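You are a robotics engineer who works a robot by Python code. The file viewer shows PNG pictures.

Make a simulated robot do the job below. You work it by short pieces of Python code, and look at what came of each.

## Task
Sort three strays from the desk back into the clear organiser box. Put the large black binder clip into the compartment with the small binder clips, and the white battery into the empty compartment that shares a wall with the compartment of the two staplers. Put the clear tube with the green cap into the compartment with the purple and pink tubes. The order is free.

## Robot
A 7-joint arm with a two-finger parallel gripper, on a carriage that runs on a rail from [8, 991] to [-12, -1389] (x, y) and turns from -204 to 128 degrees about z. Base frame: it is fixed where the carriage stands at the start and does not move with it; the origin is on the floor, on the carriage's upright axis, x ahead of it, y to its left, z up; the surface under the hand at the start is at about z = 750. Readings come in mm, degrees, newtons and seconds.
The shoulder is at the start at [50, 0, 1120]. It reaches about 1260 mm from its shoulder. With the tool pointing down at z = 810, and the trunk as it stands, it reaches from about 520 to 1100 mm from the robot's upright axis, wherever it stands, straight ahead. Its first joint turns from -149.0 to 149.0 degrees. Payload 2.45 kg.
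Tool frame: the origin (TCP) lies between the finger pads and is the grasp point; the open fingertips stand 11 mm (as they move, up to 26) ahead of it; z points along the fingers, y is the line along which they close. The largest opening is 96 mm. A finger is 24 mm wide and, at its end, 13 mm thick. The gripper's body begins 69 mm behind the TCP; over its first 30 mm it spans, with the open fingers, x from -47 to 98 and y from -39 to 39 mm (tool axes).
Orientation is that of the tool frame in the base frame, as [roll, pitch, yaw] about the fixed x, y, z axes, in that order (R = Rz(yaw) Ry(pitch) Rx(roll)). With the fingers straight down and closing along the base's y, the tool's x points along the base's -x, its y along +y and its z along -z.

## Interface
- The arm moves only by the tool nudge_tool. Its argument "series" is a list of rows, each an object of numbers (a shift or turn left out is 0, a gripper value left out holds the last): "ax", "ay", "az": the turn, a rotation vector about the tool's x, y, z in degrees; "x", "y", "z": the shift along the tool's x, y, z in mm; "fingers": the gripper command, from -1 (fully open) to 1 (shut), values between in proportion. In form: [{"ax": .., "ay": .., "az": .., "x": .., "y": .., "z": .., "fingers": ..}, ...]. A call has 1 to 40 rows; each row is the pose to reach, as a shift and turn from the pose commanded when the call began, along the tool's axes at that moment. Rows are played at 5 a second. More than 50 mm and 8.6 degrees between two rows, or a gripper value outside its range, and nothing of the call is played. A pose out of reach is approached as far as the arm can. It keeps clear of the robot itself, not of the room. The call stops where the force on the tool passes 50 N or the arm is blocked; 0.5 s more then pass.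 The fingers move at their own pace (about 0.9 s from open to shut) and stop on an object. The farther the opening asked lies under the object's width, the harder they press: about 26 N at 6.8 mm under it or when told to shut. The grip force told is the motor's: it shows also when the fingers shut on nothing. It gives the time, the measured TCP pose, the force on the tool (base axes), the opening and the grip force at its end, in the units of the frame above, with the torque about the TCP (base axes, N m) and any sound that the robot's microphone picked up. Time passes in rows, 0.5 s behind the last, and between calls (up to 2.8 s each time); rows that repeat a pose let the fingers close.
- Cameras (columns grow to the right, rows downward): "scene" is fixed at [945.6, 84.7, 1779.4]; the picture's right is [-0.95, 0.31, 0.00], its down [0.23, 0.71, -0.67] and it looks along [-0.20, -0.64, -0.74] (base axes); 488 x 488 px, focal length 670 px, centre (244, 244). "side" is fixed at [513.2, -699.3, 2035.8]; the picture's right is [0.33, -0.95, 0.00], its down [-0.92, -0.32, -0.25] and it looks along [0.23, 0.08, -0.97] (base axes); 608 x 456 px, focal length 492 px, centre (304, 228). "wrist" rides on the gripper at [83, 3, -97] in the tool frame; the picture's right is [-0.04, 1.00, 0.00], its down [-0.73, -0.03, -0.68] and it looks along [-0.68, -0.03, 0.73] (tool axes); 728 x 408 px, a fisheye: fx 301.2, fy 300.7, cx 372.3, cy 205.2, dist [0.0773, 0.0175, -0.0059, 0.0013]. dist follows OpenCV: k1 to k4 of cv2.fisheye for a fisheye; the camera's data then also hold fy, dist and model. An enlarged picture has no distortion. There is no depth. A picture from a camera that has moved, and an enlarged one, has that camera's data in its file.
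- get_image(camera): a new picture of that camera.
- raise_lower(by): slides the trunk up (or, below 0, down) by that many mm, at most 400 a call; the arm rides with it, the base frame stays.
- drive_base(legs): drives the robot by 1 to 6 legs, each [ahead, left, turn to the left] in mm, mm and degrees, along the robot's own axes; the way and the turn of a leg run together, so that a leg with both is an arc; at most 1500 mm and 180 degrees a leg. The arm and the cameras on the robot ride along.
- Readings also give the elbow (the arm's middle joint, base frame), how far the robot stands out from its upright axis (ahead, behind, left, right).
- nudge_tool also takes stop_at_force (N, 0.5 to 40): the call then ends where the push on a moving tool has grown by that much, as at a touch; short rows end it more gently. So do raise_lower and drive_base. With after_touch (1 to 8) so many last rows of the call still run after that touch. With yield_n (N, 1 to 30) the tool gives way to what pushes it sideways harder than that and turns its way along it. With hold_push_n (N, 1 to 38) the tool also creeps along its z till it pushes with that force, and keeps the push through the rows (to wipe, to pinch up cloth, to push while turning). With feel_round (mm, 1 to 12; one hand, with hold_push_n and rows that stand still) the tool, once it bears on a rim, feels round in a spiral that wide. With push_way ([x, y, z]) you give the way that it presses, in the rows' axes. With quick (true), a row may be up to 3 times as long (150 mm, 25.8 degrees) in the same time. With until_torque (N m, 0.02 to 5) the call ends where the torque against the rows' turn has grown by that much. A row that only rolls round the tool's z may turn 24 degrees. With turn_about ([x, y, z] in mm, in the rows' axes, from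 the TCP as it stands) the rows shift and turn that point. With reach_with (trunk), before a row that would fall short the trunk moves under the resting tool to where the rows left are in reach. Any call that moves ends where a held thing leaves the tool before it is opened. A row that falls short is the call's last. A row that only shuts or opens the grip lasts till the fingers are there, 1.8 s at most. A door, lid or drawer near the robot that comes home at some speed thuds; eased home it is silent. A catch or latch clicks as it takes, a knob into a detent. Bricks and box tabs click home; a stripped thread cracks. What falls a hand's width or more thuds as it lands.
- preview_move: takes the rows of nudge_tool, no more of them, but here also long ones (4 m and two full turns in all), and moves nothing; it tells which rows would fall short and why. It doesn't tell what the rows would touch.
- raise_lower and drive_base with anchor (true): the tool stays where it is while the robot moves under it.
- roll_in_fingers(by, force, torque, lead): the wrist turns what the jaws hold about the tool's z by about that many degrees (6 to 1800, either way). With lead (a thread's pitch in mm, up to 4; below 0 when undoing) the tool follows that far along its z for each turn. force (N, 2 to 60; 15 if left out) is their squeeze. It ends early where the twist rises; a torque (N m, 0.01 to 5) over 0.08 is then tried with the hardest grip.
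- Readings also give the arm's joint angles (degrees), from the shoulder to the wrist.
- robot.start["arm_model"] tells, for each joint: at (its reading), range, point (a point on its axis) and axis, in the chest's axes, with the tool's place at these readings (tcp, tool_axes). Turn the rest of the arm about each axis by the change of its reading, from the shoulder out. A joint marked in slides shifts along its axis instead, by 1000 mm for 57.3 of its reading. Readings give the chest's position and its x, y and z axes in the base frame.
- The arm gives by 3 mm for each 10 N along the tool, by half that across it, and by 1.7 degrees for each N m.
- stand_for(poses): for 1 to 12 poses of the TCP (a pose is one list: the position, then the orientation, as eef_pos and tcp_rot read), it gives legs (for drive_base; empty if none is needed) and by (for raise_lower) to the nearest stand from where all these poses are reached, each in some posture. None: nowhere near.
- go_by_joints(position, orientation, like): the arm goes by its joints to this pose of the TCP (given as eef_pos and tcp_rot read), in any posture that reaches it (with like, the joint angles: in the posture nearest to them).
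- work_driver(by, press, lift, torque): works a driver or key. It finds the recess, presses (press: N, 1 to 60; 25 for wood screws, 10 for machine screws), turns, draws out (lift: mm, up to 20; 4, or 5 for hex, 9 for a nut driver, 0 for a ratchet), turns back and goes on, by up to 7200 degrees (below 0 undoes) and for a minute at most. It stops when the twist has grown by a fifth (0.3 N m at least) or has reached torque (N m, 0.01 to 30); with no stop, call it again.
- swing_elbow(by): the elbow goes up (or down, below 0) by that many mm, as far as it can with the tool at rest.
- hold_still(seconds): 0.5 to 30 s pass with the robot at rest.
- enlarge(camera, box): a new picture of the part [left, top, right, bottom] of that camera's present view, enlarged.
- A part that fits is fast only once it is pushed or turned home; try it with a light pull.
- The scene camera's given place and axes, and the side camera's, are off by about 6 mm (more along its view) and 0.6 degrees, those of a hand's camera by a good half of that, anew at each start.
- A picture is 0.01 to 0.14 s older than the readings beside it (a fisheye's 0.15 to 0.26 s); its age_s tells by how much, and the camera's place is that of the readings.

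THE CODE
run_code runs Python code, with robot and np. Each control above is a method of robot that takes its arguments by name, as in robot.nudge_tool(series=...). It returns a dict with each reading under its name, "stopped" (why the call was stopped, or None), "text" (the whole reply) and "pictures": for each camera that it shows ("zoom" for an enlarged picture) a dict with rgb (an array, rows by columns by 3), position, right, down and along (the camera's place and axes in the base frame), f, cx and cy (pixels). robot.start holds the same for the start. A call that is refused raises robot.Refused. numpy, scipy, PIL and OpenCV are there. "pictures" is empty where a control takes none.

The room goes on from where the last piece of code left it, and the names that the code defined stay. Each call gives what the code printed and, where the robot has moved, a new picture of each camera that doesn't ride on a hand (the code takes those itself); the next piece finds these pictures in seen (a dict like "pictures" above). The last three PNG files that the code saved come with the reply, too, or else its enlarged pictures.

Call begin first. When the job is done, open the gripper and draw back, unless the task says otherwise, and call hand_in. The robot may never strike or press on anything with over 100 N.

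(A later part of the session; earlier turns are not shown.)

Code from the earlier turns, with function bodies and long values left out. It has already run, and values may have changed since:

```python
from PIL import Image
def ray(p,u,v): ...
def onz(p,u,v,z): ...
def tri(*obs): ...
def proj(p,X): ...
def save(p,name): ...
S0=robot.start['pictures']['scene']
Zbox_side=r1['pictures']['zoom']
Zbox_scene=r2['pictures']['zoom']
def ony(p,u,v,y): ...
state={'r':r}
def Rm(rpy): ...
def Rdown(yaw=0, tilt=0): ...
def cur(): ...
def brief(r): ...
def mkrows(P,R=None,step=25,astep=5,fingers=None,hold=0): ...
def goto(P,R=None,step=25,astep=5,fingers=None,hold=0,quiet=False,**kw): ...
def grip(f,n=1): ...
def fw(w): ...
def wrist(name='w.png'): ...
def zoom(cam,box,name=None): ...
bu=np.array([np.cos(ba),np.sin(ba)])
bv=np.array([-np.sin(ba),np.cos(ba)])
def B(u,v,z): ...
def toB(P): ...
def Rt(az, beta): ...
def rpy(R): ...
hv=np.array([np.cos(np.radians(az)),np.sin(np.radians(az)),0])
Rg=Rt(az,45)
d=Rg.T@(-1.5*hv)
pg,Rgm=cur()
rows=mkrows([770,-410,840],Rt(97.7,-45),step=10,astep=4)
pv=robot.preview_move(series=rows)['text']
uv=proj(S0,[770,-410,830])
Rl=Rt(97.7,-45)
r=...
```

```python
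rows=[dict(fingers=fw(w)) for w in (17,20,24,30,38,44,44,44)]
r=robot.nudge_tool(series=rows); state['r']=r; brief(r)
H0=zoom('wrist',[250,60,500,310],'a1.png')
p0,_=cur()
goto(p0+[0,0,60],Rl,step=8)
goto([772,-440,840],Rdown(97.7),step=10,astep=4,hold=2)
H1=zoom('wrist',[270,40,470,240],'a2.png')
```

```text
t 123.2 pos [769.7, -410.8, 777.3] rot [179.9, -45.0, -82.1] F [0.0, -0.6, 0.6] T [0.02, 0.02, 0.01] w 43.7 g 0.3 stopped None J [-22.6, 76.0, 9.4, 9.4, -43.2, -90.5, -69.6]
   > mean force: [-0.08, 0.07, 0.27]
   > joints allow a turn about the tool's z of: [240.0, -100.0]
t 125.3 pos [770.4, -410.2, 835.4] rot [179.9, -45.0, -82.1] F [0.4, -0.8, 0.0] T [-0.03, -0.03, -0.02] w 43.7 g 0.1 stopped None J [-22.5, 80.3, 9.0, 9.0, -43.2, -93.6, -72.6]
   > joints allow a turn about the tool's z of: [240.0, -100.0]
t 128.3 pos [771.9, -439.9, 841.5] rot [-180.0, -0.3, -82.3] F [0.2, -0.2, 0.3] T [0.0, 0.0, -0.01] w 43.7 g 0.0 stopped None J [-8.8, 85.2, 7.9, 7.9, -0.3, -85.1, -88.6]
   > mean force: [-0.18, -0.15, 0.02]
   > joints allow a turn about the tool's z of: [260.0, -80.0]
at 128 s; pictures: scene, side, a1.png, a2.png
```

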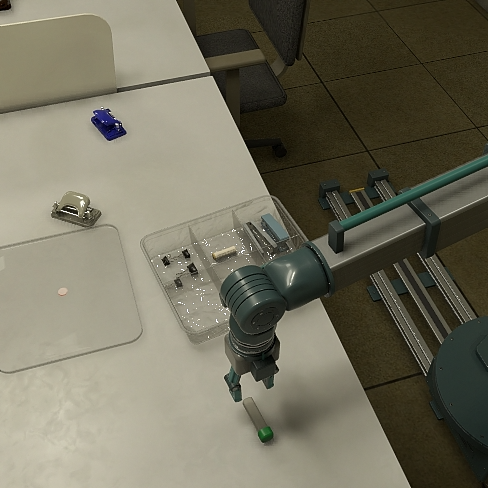

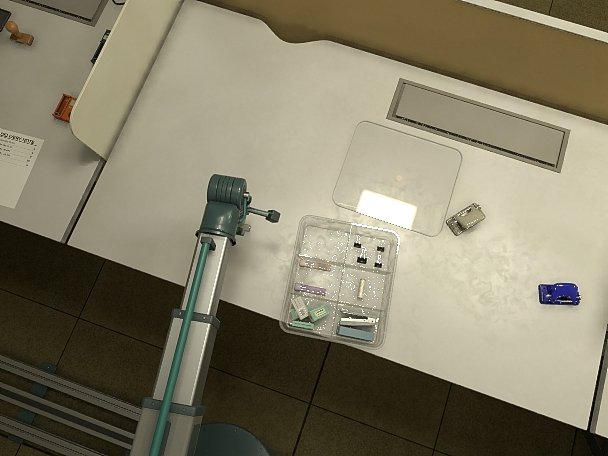

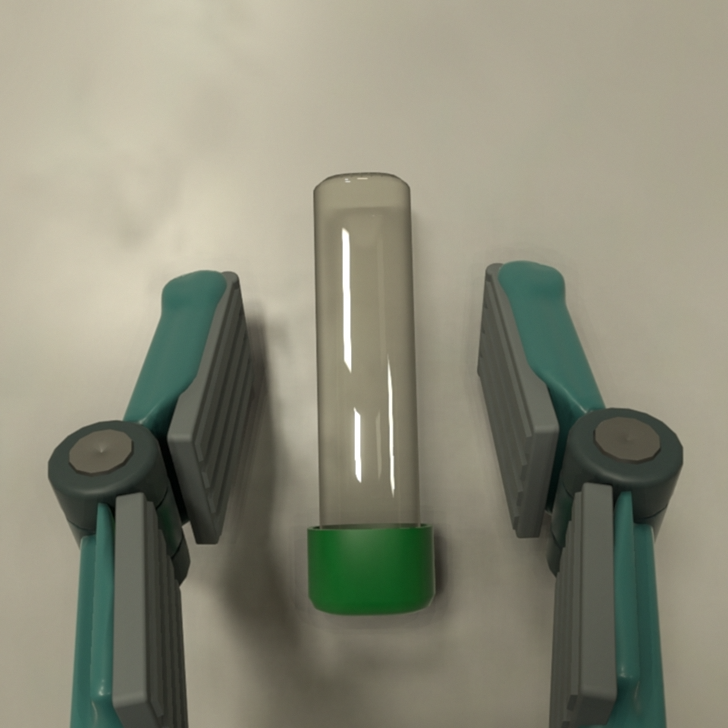

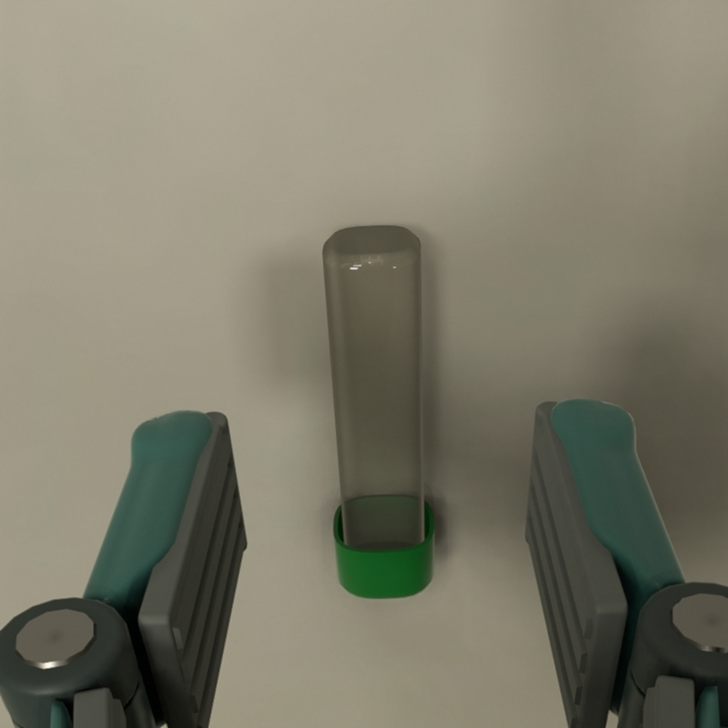

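```python
e0=onz(H1,372,243,759.5); e1=onz(H1,384,522,761); yt=np.degrees(np.arctan2(*(e1-e0)[[1,0]])); print(e0,e1,yt,np.linalg.norm(e1-e0))
print(onz(H0,362,185,759.5),onz(H0,371,610,765))
dv=np.array([np.cos(np.radians(yt)),np.sin(np.radians(yt)),0])
g=e0+12*dv+0.9*Rdown(yt)[:,1]
goto([g[0],g[1],803],Rdown(yt),step=8,hold=1)
r=goto([g[0],g[1],779],Rdown(yt),step=4,hold=2,stop_at_force=4)
H2=zoom('wrist',[270,70,470,270],'a2.png'); print(g)
```

```text
[ 770.84 -450.78  759.5 ] [ 762.23 -387.5   761.  ] 97.74638719134586 63.88175817962453
[ 771.21 -453.28  759.5 ] [ 761.16 -376.48  765.  ]
t 129.8 pos [768.0, -439.1, 802.9] rot [-179.9, -0.2, -82.4] F [0.3, -0.6, -0.3] T [0.03, -0.03, -0.01] w 43.7 g 0.1 stopped None J [-8.9, 82.2, 8.0, 8.0, -0.2, -82.1, -88.4]
   > joints allow a turn about the tool's z of: [260.0, -80.0]
t 131.6 pos [768.0, -438.8, 779.5] rot [-179.7, 0.2, -82.4] F [1.0, -0.3, -1.1] T [0.01, -0.02, 0.0] w 43.7 g 0.1 stopped None J [-8.7, 80.4, 8.1, 8.1, 0.2, -80.1, -88.6]
   > mean force: [0.41, -0.34, -0.25]
   > joints allow a turn about the tool's z of: [260.0, -80.0]
[ 768.33 -439.01  759.5 ]
at 132 s; pictures: scene, side, a2.png
```

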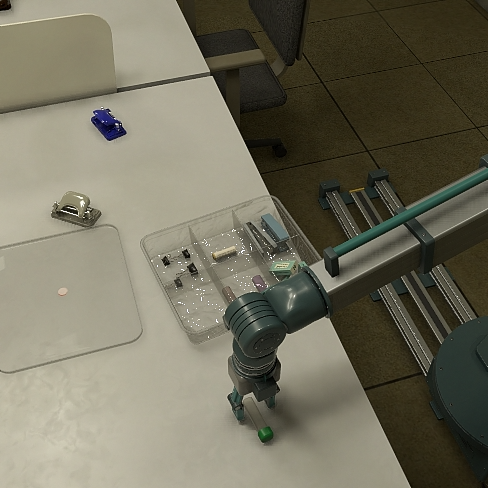

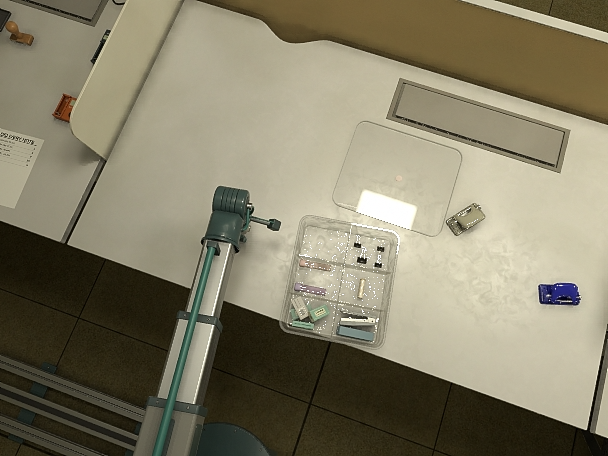

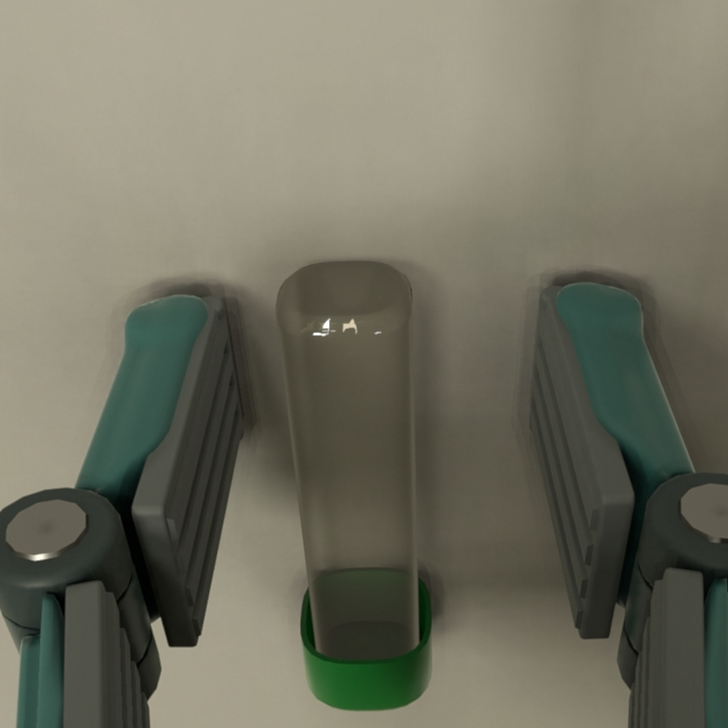

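```python
p0,R0=cur()
f0=onz(H2,344,299,759.5); f1=onz(H2,367,615,761); print(f0,f1,R0.T@(f0-p0),R0.T@(f1-p0),np.degrees(np.arctan2(*(f1-f0)[[1,0]])))
t0=R0.T@(f0-p0); t1=R0.T@(f1-p0)
dy=t0[1]+(t1[1]-t0[1])*12/64+0.9; dx=t0[0]-12
print(dx,dy)
r=robot.nudge_tool(series=[dict(x=float(dx/2),y=float(dy/2)),dict(x=float(dx),y=float(dy)),dict(x=float(dx),y=float(dy),fingers=fw(34)),dict(x=float(dx),y=float(dy),fingers=fw(34))]); state['r']=r; brief(r)
H3=zoom('wrist',[270,70,470,270],'a2.png')
```

```text
[ 772.33 -451.76  759.5 ] [ 763.63 -389.51  761.  ] [13.48 -2.48 19.97] [-49.37  -2.09  18.68] 97.95953157587098
1.4839319457618423 -1.5032504863585214
t 132.7 pos [769.9, -440.2, 779.8] rot [-179.9, 0.5, -82.4] F [0.0, 0.2, -0.5] T [0.02, -0.01, 0.02] w 33.7 g 0.1 stopped None J [-8.6, 80.4, 8.1, 8.1, 0.4, -80.4, -88.8]
   > mean force: [-0.03, -0.11, -0.01]
   > joints allow a turn about the tool's z of: [260.0, -80.0]
at 133 s; pictures: scene, side, a2.png
```

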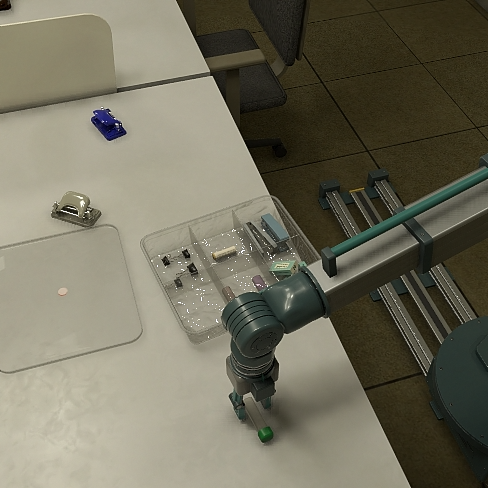

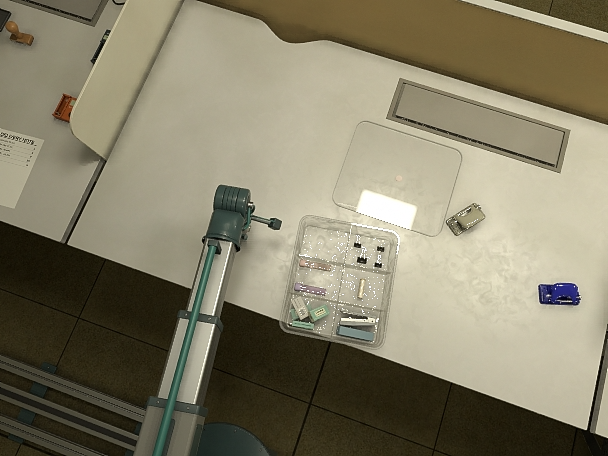

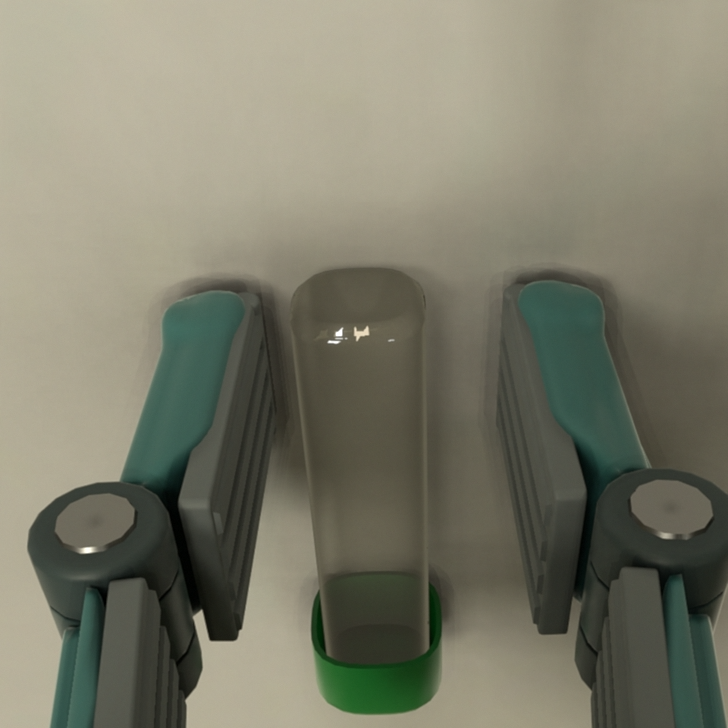

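```python
print(R0.T@(np.array(H2['position'])-p0), cur()[1].T@(np.array(H3['position'])-cur()[0]))
rows=[dict(y=-1.5),dict(y=-3.0)]+[dict(y=-3.0,fingers=fw(w)) for w in (30,26,22,19,16,13,12,12,12)]
r=robot.nudge_tool(series=rows); state['r']=r; brief(r)
H4=zoom('wrist',[270,70,470,270])
r=robot.nudge_tool(series=[dict(z=-float(z)) for z in (3,7,12,18,25,32,32)]); state['r']=r; brief(r)
H5=zoom('wrist',[270,70,470,270])
Image.fromarray(np.hstack([H4['rgb'],H5['rgb']])).save('a1.png')
```

```text
[ 85.27   4.36 -96.52] [ 83.8    4.47 -95.44]
t 135.0 pos [773.0, -441.3, 780.2] rot [-179.9, 0.5, -82.4] F [0.2, 0.0, -0.9] T [-0.03, 0.0, 0.0] w 18.2 g 24.7 stopped None J [-8.5, 80.4, 8.2, 8.2, 0.4, -80.4, -88.9]
   > mean force: [0.07, 0.1, -0.02]
   > joints allow a turn about the tool's z of: [260.0, -80.0]
t 136.7 pos [771.4, -438.8, 811.2] rot [180.0, 0.4, -82.3] F [0.2, -0.2, 0.3] T [0.01, -0.01, -0.02] w 18.2 g 24.8 stopped None J [-8.6, 82.9, 8.1, 8.1, 0.4, -82.8, -88.8]
   > joints allow a turn about the tool's z of: [260.0, -80.0]
at 137 s; pictures: scene, side, a1.png
```

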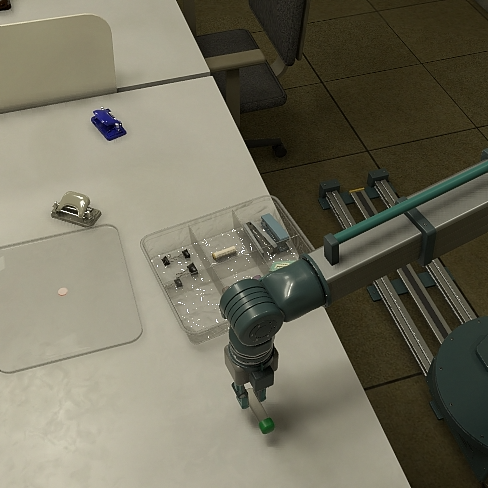

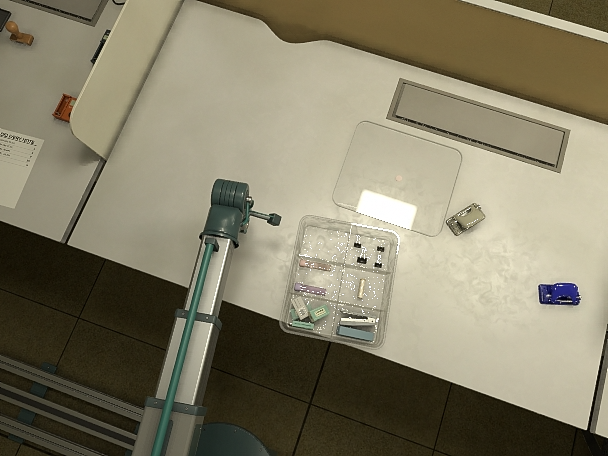

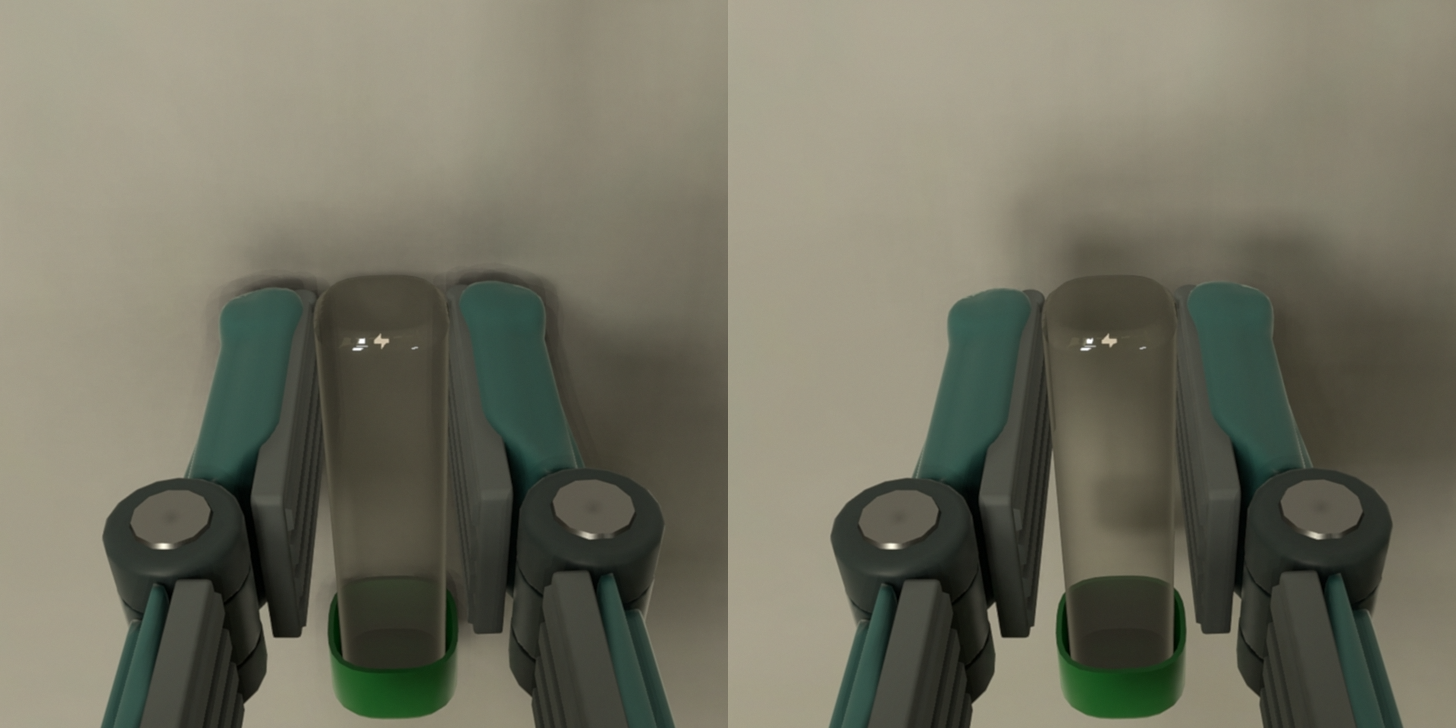

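```python
p0,_=cur()
goto([p0[0],p0[1],875],Rdown(97.7),step=10)
goto(B(0,18,875),Rdown(97.7),step=15,hold=1)
goto(B(0,18,845),Rdown(97.7),step=8,hold=2)
W=wrist(); H6=zoom('wrist',[250,30,500,280],'a2.png'); print(toB(cur()[0]))
```

```text
t 138.7 pos [772.1, -439.9, 875.0] rot [179.8, -0.1, -82.2] F [0.2, 0.1, 0.7] T [0.0, 0.01, 0.04] w 18.2 g 24.7 stopped None J [-8.7, 87.8, 7.9, 7.9, -0.1, -88.0, -88.6]
   > joints allow a turn about the tool's z of: [260.0, -80.0]
t 143.1 pos [713.0, -709.3, 874.2] rot [-179.7, -0.3, -82.3] F [0.8, 1.0, -0.4] T [0.01, 0.04, -0.01] w 18.2 g 24.7 stopped None J [13.3, 87.6, 6.4, 6.4, -0.1, -87.2, -110.7]
   > joints allow a turn about the tool's z of: [280.0, -60.0]
t 144.3 pos [712.8, -709.4, 845.5] rot [179.7, -0.1, -82.2] F [0.6, 0.2, 0.1] T [-0.01, -0.02, 0.02] w 18.2 g 24.5 stopped None J [13.3, 85.2, 6.5, 6.5, -0.1, -85.4, -110.6]
   > mean force: [0.3, -0.01, -0.26]
   > joints allow a turn about the tool's z of: [280.0, -60.0]
[  0.44  17.4  845.5 ]
at 144 s; pictures: scene, side, w.png, a2.png
```

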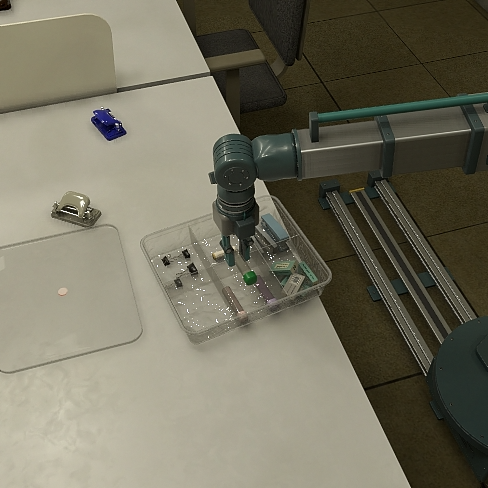

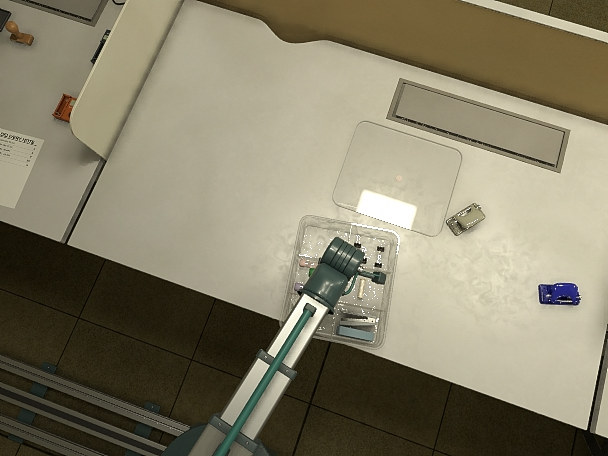

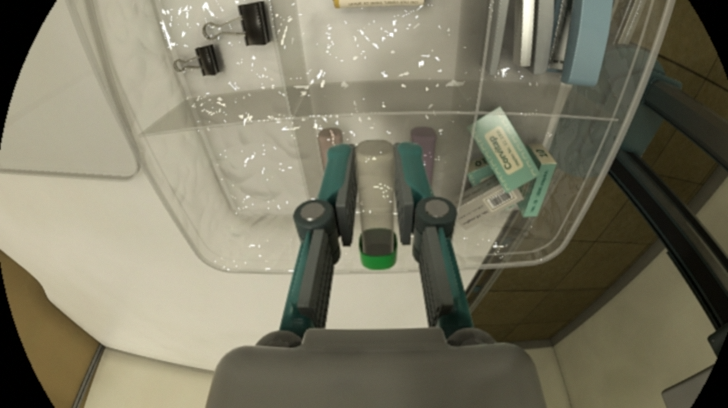

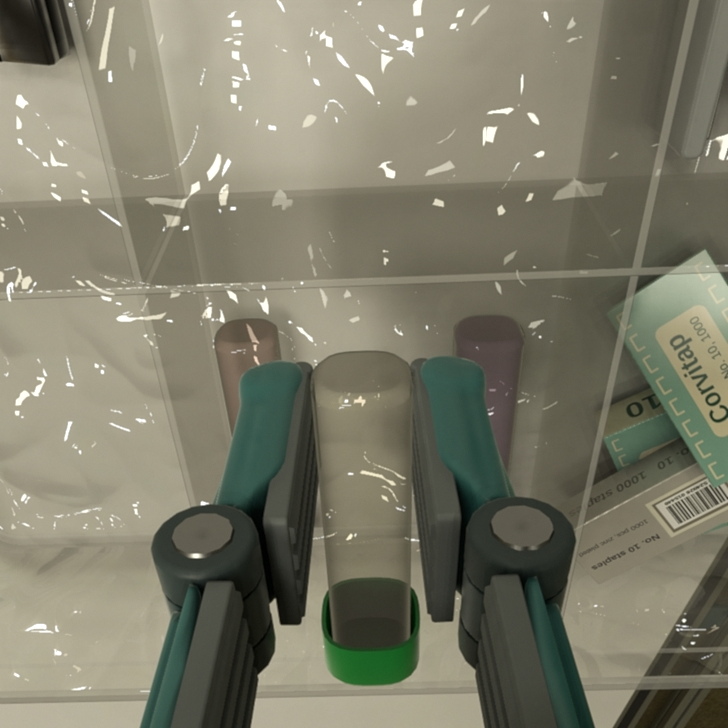

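```python
for n,uv,zz in [('div top L',(140,288),800),('div top R',(638,274),800),('div top mid +v edge',(370,284),800),('div floor mid',(380,190),752),('pink end',(246,336),761.5),('pink inner',(277,338),761.5),('purple end',(489,333),762),('purple inner',(455,334),762),
 ('pad tip L',(308,364),845.5-25.5),('pad tip R',(417,360),845.5-25.5),('tube end',(362,373),845.5-20.5),('cap rim',(370,615),845.5-19)]:
    print(n,toB(onz(H6,*uv,zz)))
```

```text
div top L [ 40.68   0.19 800.  ]
div top R [-57.43   1.39 800.  ]
div top mid +v edge [ -4.89   1.26 800.  ]
div floor mid [ -8.17   0.24 752.  ]
pink end [ 28.05  32.94 761.5 ]
pink inner [ 19.95  33.87 761.5 ]
purple end [-35.89  34.48 762.  ]
purple inner [-26.98  34.39 762.  ]
pad tip L [  6.99   6.75 820.  ]
pad tip R [-13.     6.75 820.  ]
tube end [ -2.91   5.96 825.  ]
cap rim [ -2.54  70.51 826.5 ]
at 144 s; pictures: none, as the robot has not moved
```

```python
rows=mkrows(cur()[0]+np.r_[-0.5*bu-0.7*bv,-45],Rdown(97.7),step=3,hold=2)
r=robot.nudge_tool(series=rows,stop_at_force=2.5); state['r']=r; brief(r); print(toB(cur()[0]))
H7=zoom('wrist',[250,60,500,310],'a2.png')
```

```text
t 148.1 pos [711.3, -709.8, 800.6] rot [180.0, 0.4, -82.3] F [-0.3, 0.4, -0.4] T [0.0, -0.02, -0.03] w 18.2 g 24.9 stopped None J [13.5, 81.5, 6.6, 6.6, 0.4, -81.6, -110.9]
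   > mean force: [-0.49, -0.02, -0.01]
   > joints allow a turn about the tool's z of: [280.0, -60.0]
[ -1.1  17.2 800.6]
at 148 s; pictures: scene, side, a2.png
```

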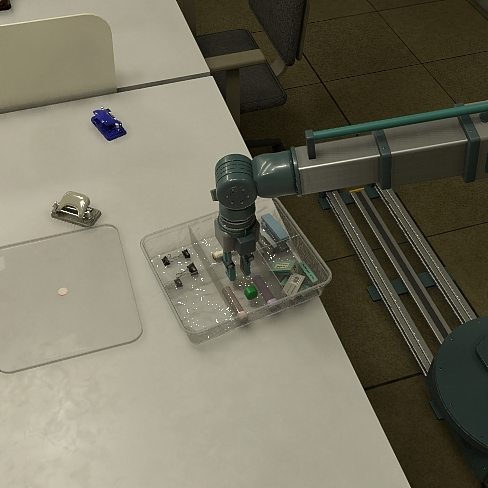

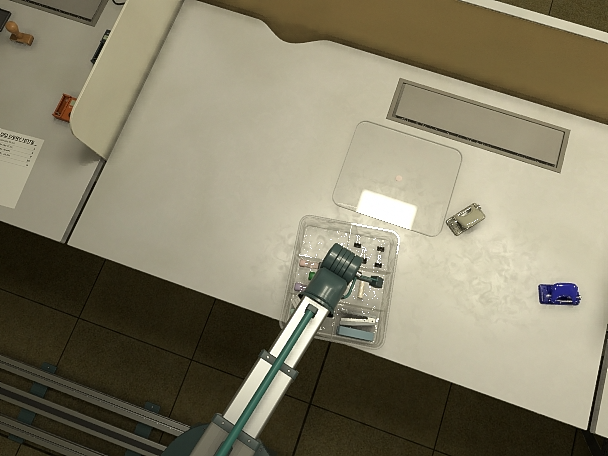

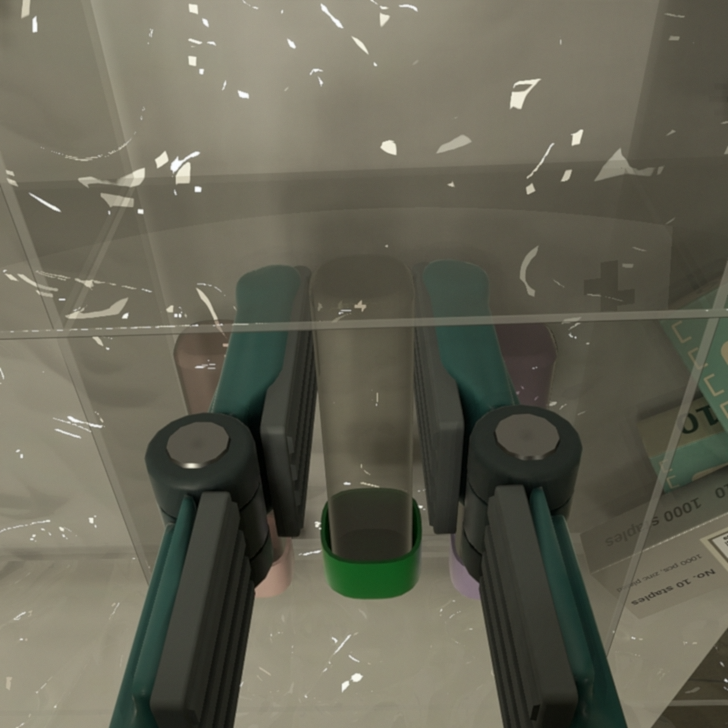

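```python
for n,uv,zz in [('div top mid +v edge',(365,325),800),('pad tip L',(305,267),800.6-25.5),('pad tip R',(418,263),800.6-25.5),('pink end',(210,342),761.5),('purple end',(520,340),762)]:
    print(n,toB(onz(H7,*uv,zz)))
rows=mkrows(cur()[0]+np.r_[0,0,-24],Rdown(97.7),step=1.2)
r=robot.nudge_tool(series=rows,stop_at_force=2.5); state['r']=r; brief(r); print(toB(cur()[0]))
H8=zoom('wrist',[250,60,500,310],'a2.png')
```

```text
div top mid +v edge [ -5.86   0.8  800.  ]
pad tip L [  4.67   5.74 775.1 ]
pad tip R [-15.31   5.74 775.1 ]
pink end [ 27.72  31.56 761.5 ]
purple end [-38.07  33.34 762.  ]
t 152.3 pos [710.3, -708.9, 781.7] rot [-179.5, 0.3, -82.3] F [0.0, -0.5, 0.9] T [0.04, 0.02, -0.01] w 18.2 g 24.5 stopped stopped in row 18: the force on the tool changed by as much as was asked; the commanded pose now lies on the row's line, as far along as the tool got J [13.4, 80.0, 6.7, 6.7, 0.4, -79.6, -110.9]
   > joints allow a turn about the tool's z of: [280.0, -60.0]
   > stopped in row 18: the force on the tool changed by as much as was asked; the commanded pose now lies on the row's line, as far along as the tool got
[ -1.98  18.23 781.7 ]
at 152 s; pictures: scene, side, a2.png
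```

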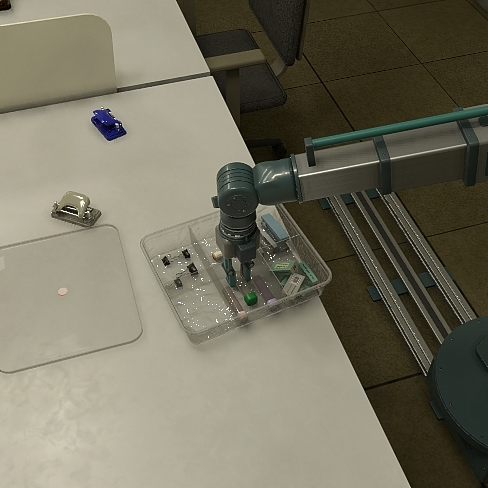

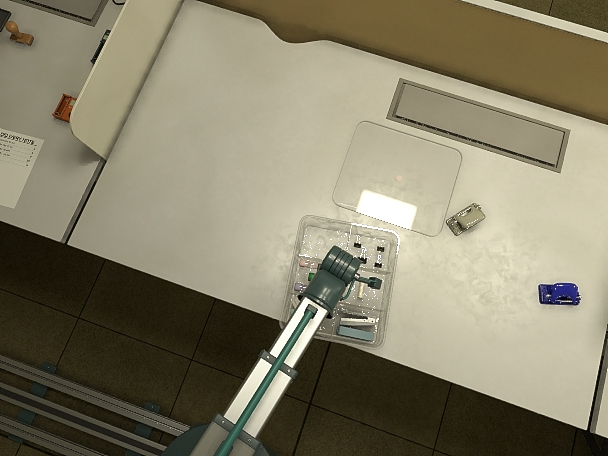

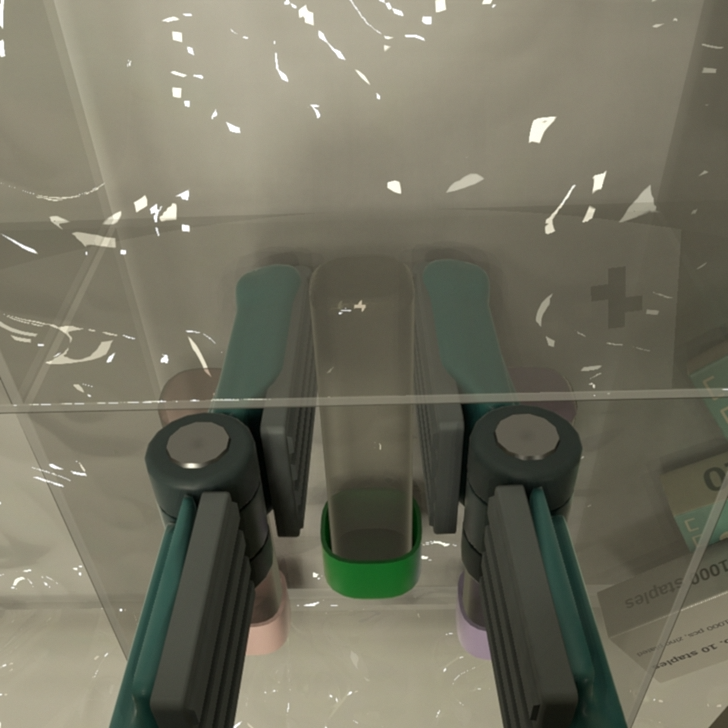

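```python
rows=[dict(fingers=fw(w)) for w in (16,19.5,23,23,23)]
r=robot.nudge_tool(series=rows); state['r']=r; brief(r)
r=robot.nudge_tool(series=[dict(z=-float(z)) for z in (3,7,12,18,25,33,42,52,64,78,92,105)]); state['r']=r; brief(r)
goto(B(-20,10,900),Rdown(7.7),step=10,astep=6,fingers=-1,hold=2)
W=wrist(); F1=zoom('wrist',[200,0,580,250],'a2.png')
```

```text
t 153.8 pos [710.2, -708.9, 781.7] rot [-179.6, 0.2, -82.3] F [-0.5, 0.3, 0.3] T [0.0, 0.02, 0.03] w 22.3 g 0.1 stopped None J [13.4, 80.0, 6.7, 6.7, 0.3, -79.7, -110.8]
   > mean force: [-0.04, -0.08, 0.13]
   > joints allow a turn about the tool's z of: [280.0, -60.0]
t 156.8 pos [712.1, -708.7, 886.1] rot [-179.6, 0.2, -82.3] F [-0.2, 0.7, -0.3] T [0.03, 0.01, 0.03] w 22.3 g 0.0 stopped None J [13.4, 88.6, 6.4, 6.4, 0.3, -88.3, -110.8]
   > joints allow a turn about the tool's z of: [280.0, -60.0]
t 160.6 pos [692.8, -719.1, 901.8] rot [180.0, 0.1, -172.5] F [0.0, -0.3, -0.2] T [0.01, 0.0, -0.01] w 95.5 g 0.0 stopped None J [14.6, 89.8, 6.0, 6.0, 0.0, -89.7, -21.8]
   > mean force: [-0.37, 0.24, -0.11]
   > joints allow a turn about the tool's z of: [190.0, -150.0]
at 161 s; pictures: scene, side, w.png, a2.png
```

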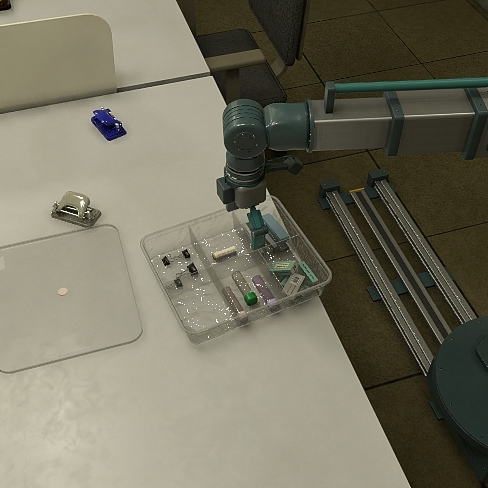

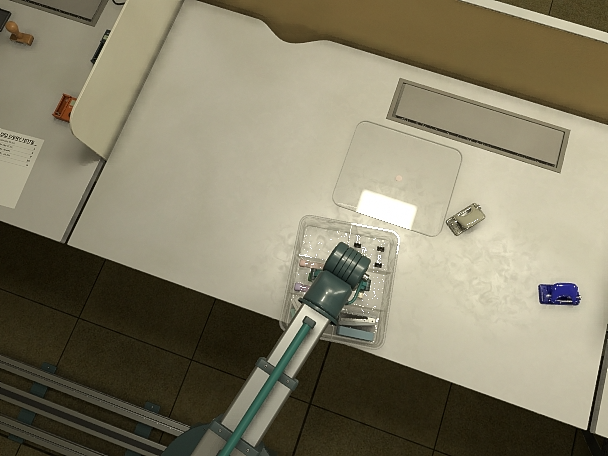

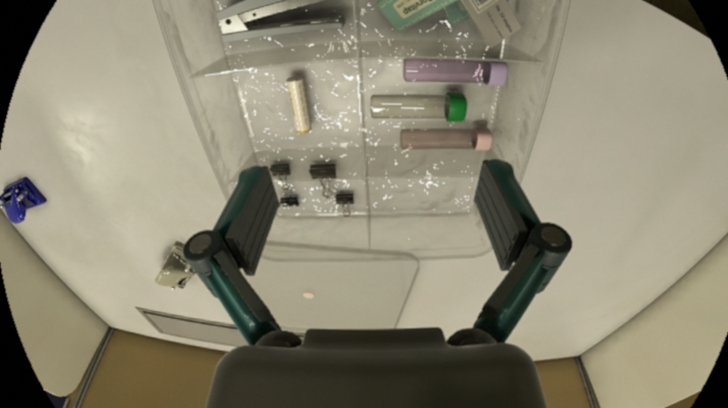

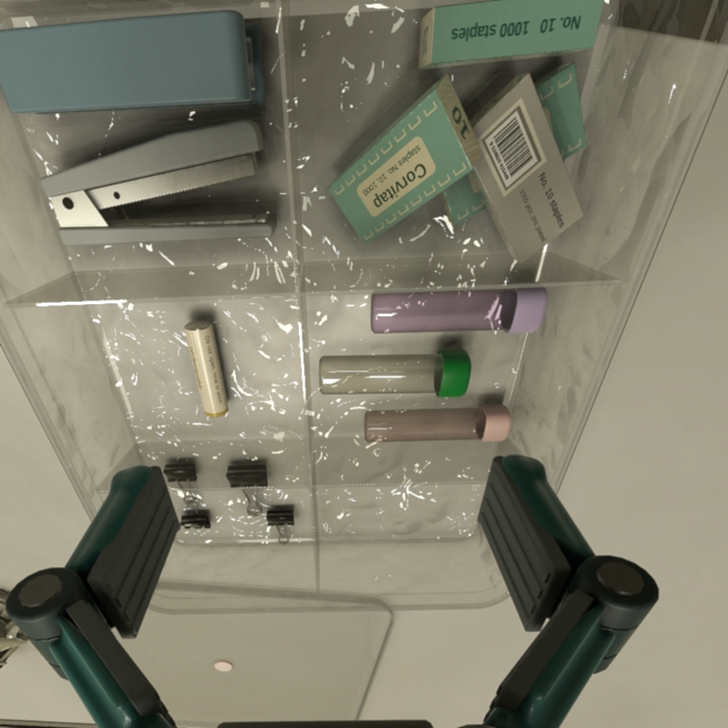

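```python
goto([690,-700,1000],Rdown(0),step=20)
goto([680,-380,1060],Rdown(0),step=25)
r=robot.hold_still(seconds=3); state['r']=r; brief(r)
E1=zoom('side',[270,200,420,350]); E2=zoom('scene',[130,170,340,380])
Image.fromarray(np.hstack([Zbox_side['rgb'],E1['rgb']])).save('a1.png')
Image.fromarray(np.hstack([Zbox_scene['rgb'],E2['rgb']])).save('a2.png')
```

```text
t 162.4 pos [691.5, -700.7, 1000.2] rot [179.9, -0.2, -179.8] F [0.1, 0.0, 0.2] T [0.0, -0.01, -0.01] w 95.5 g 0.0 stopped None J [13.0, 98.3, 6.0, 6.0, 0.0, -98.4, -12.9]
   > joints allow a turn about the tool's z of: [180.0, -160.0]
t 165.9 pos [677.8, -377.9, 1058.5] rot [-179.8, 0.0, 179.9] F [0.2, 0.4, 0.0] T [0.02, 0.01, 0.04] w 95.5 g 0.0 stopped None J [-15.3, 103.2, 6.2, 6.2, -0.3, -103.5, 15.7]
   > joints allow a turn about the tool's z of: [150.0, -180.0]
t 168.9 pos [680.0, -379.1, 1056.9] rot [-179.8, 0.0, 179.9] F [-0.5, -0.9, 0.9] T [-0.01, 0.01, 0.0] w 95.5 g 0.0 stopped None J [-15.3, 103.2, 6.2, 6.2, -0.2, -103.4, 15.7]
   > mean force: [0.0, -0.07, -0.03]
at 169 s; pictures: scene, side, a1.png, a2.png
```

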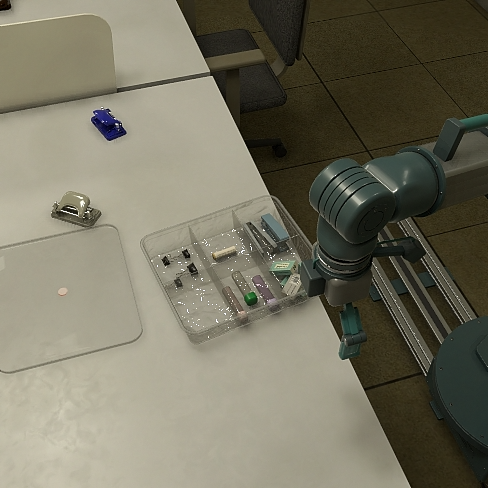

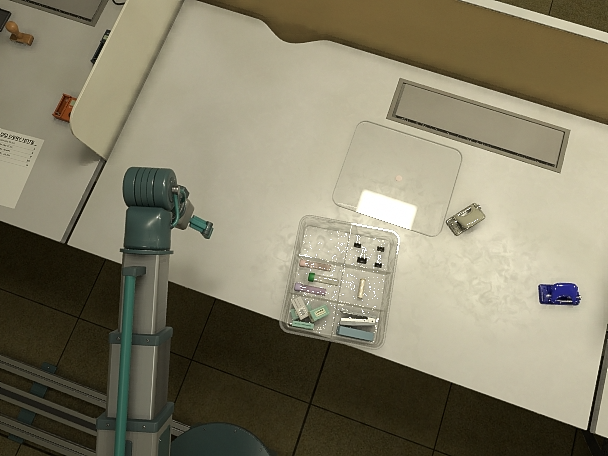

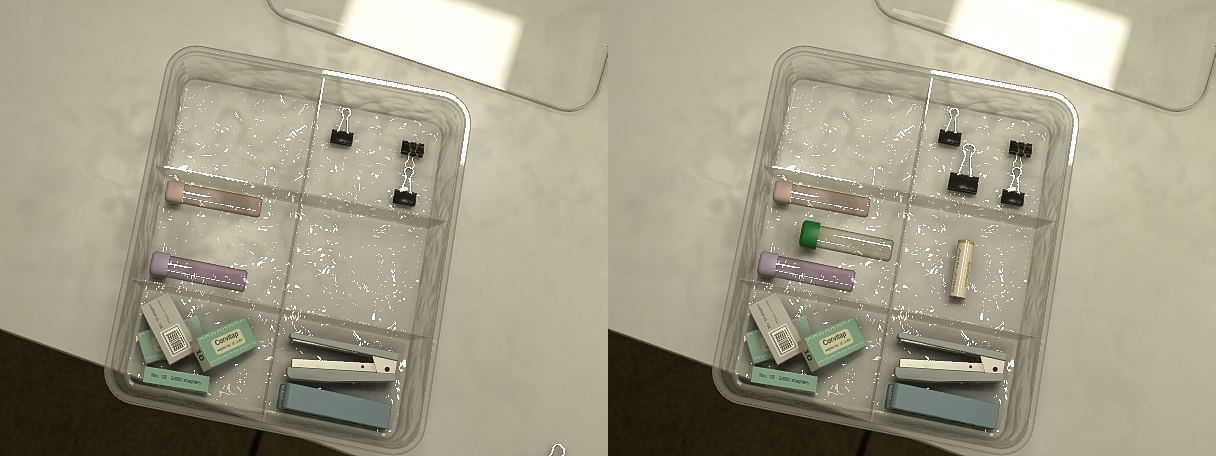

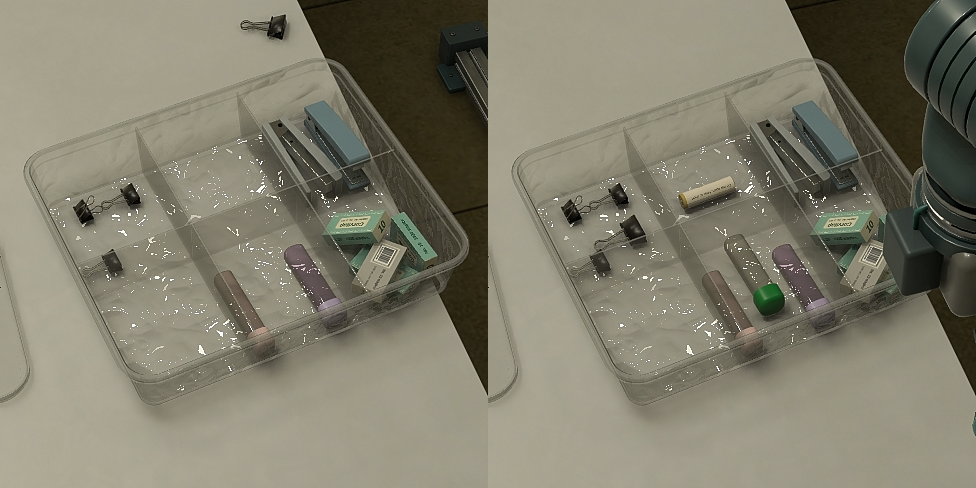

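Request:
hand_in()

```text
Handed in.
```

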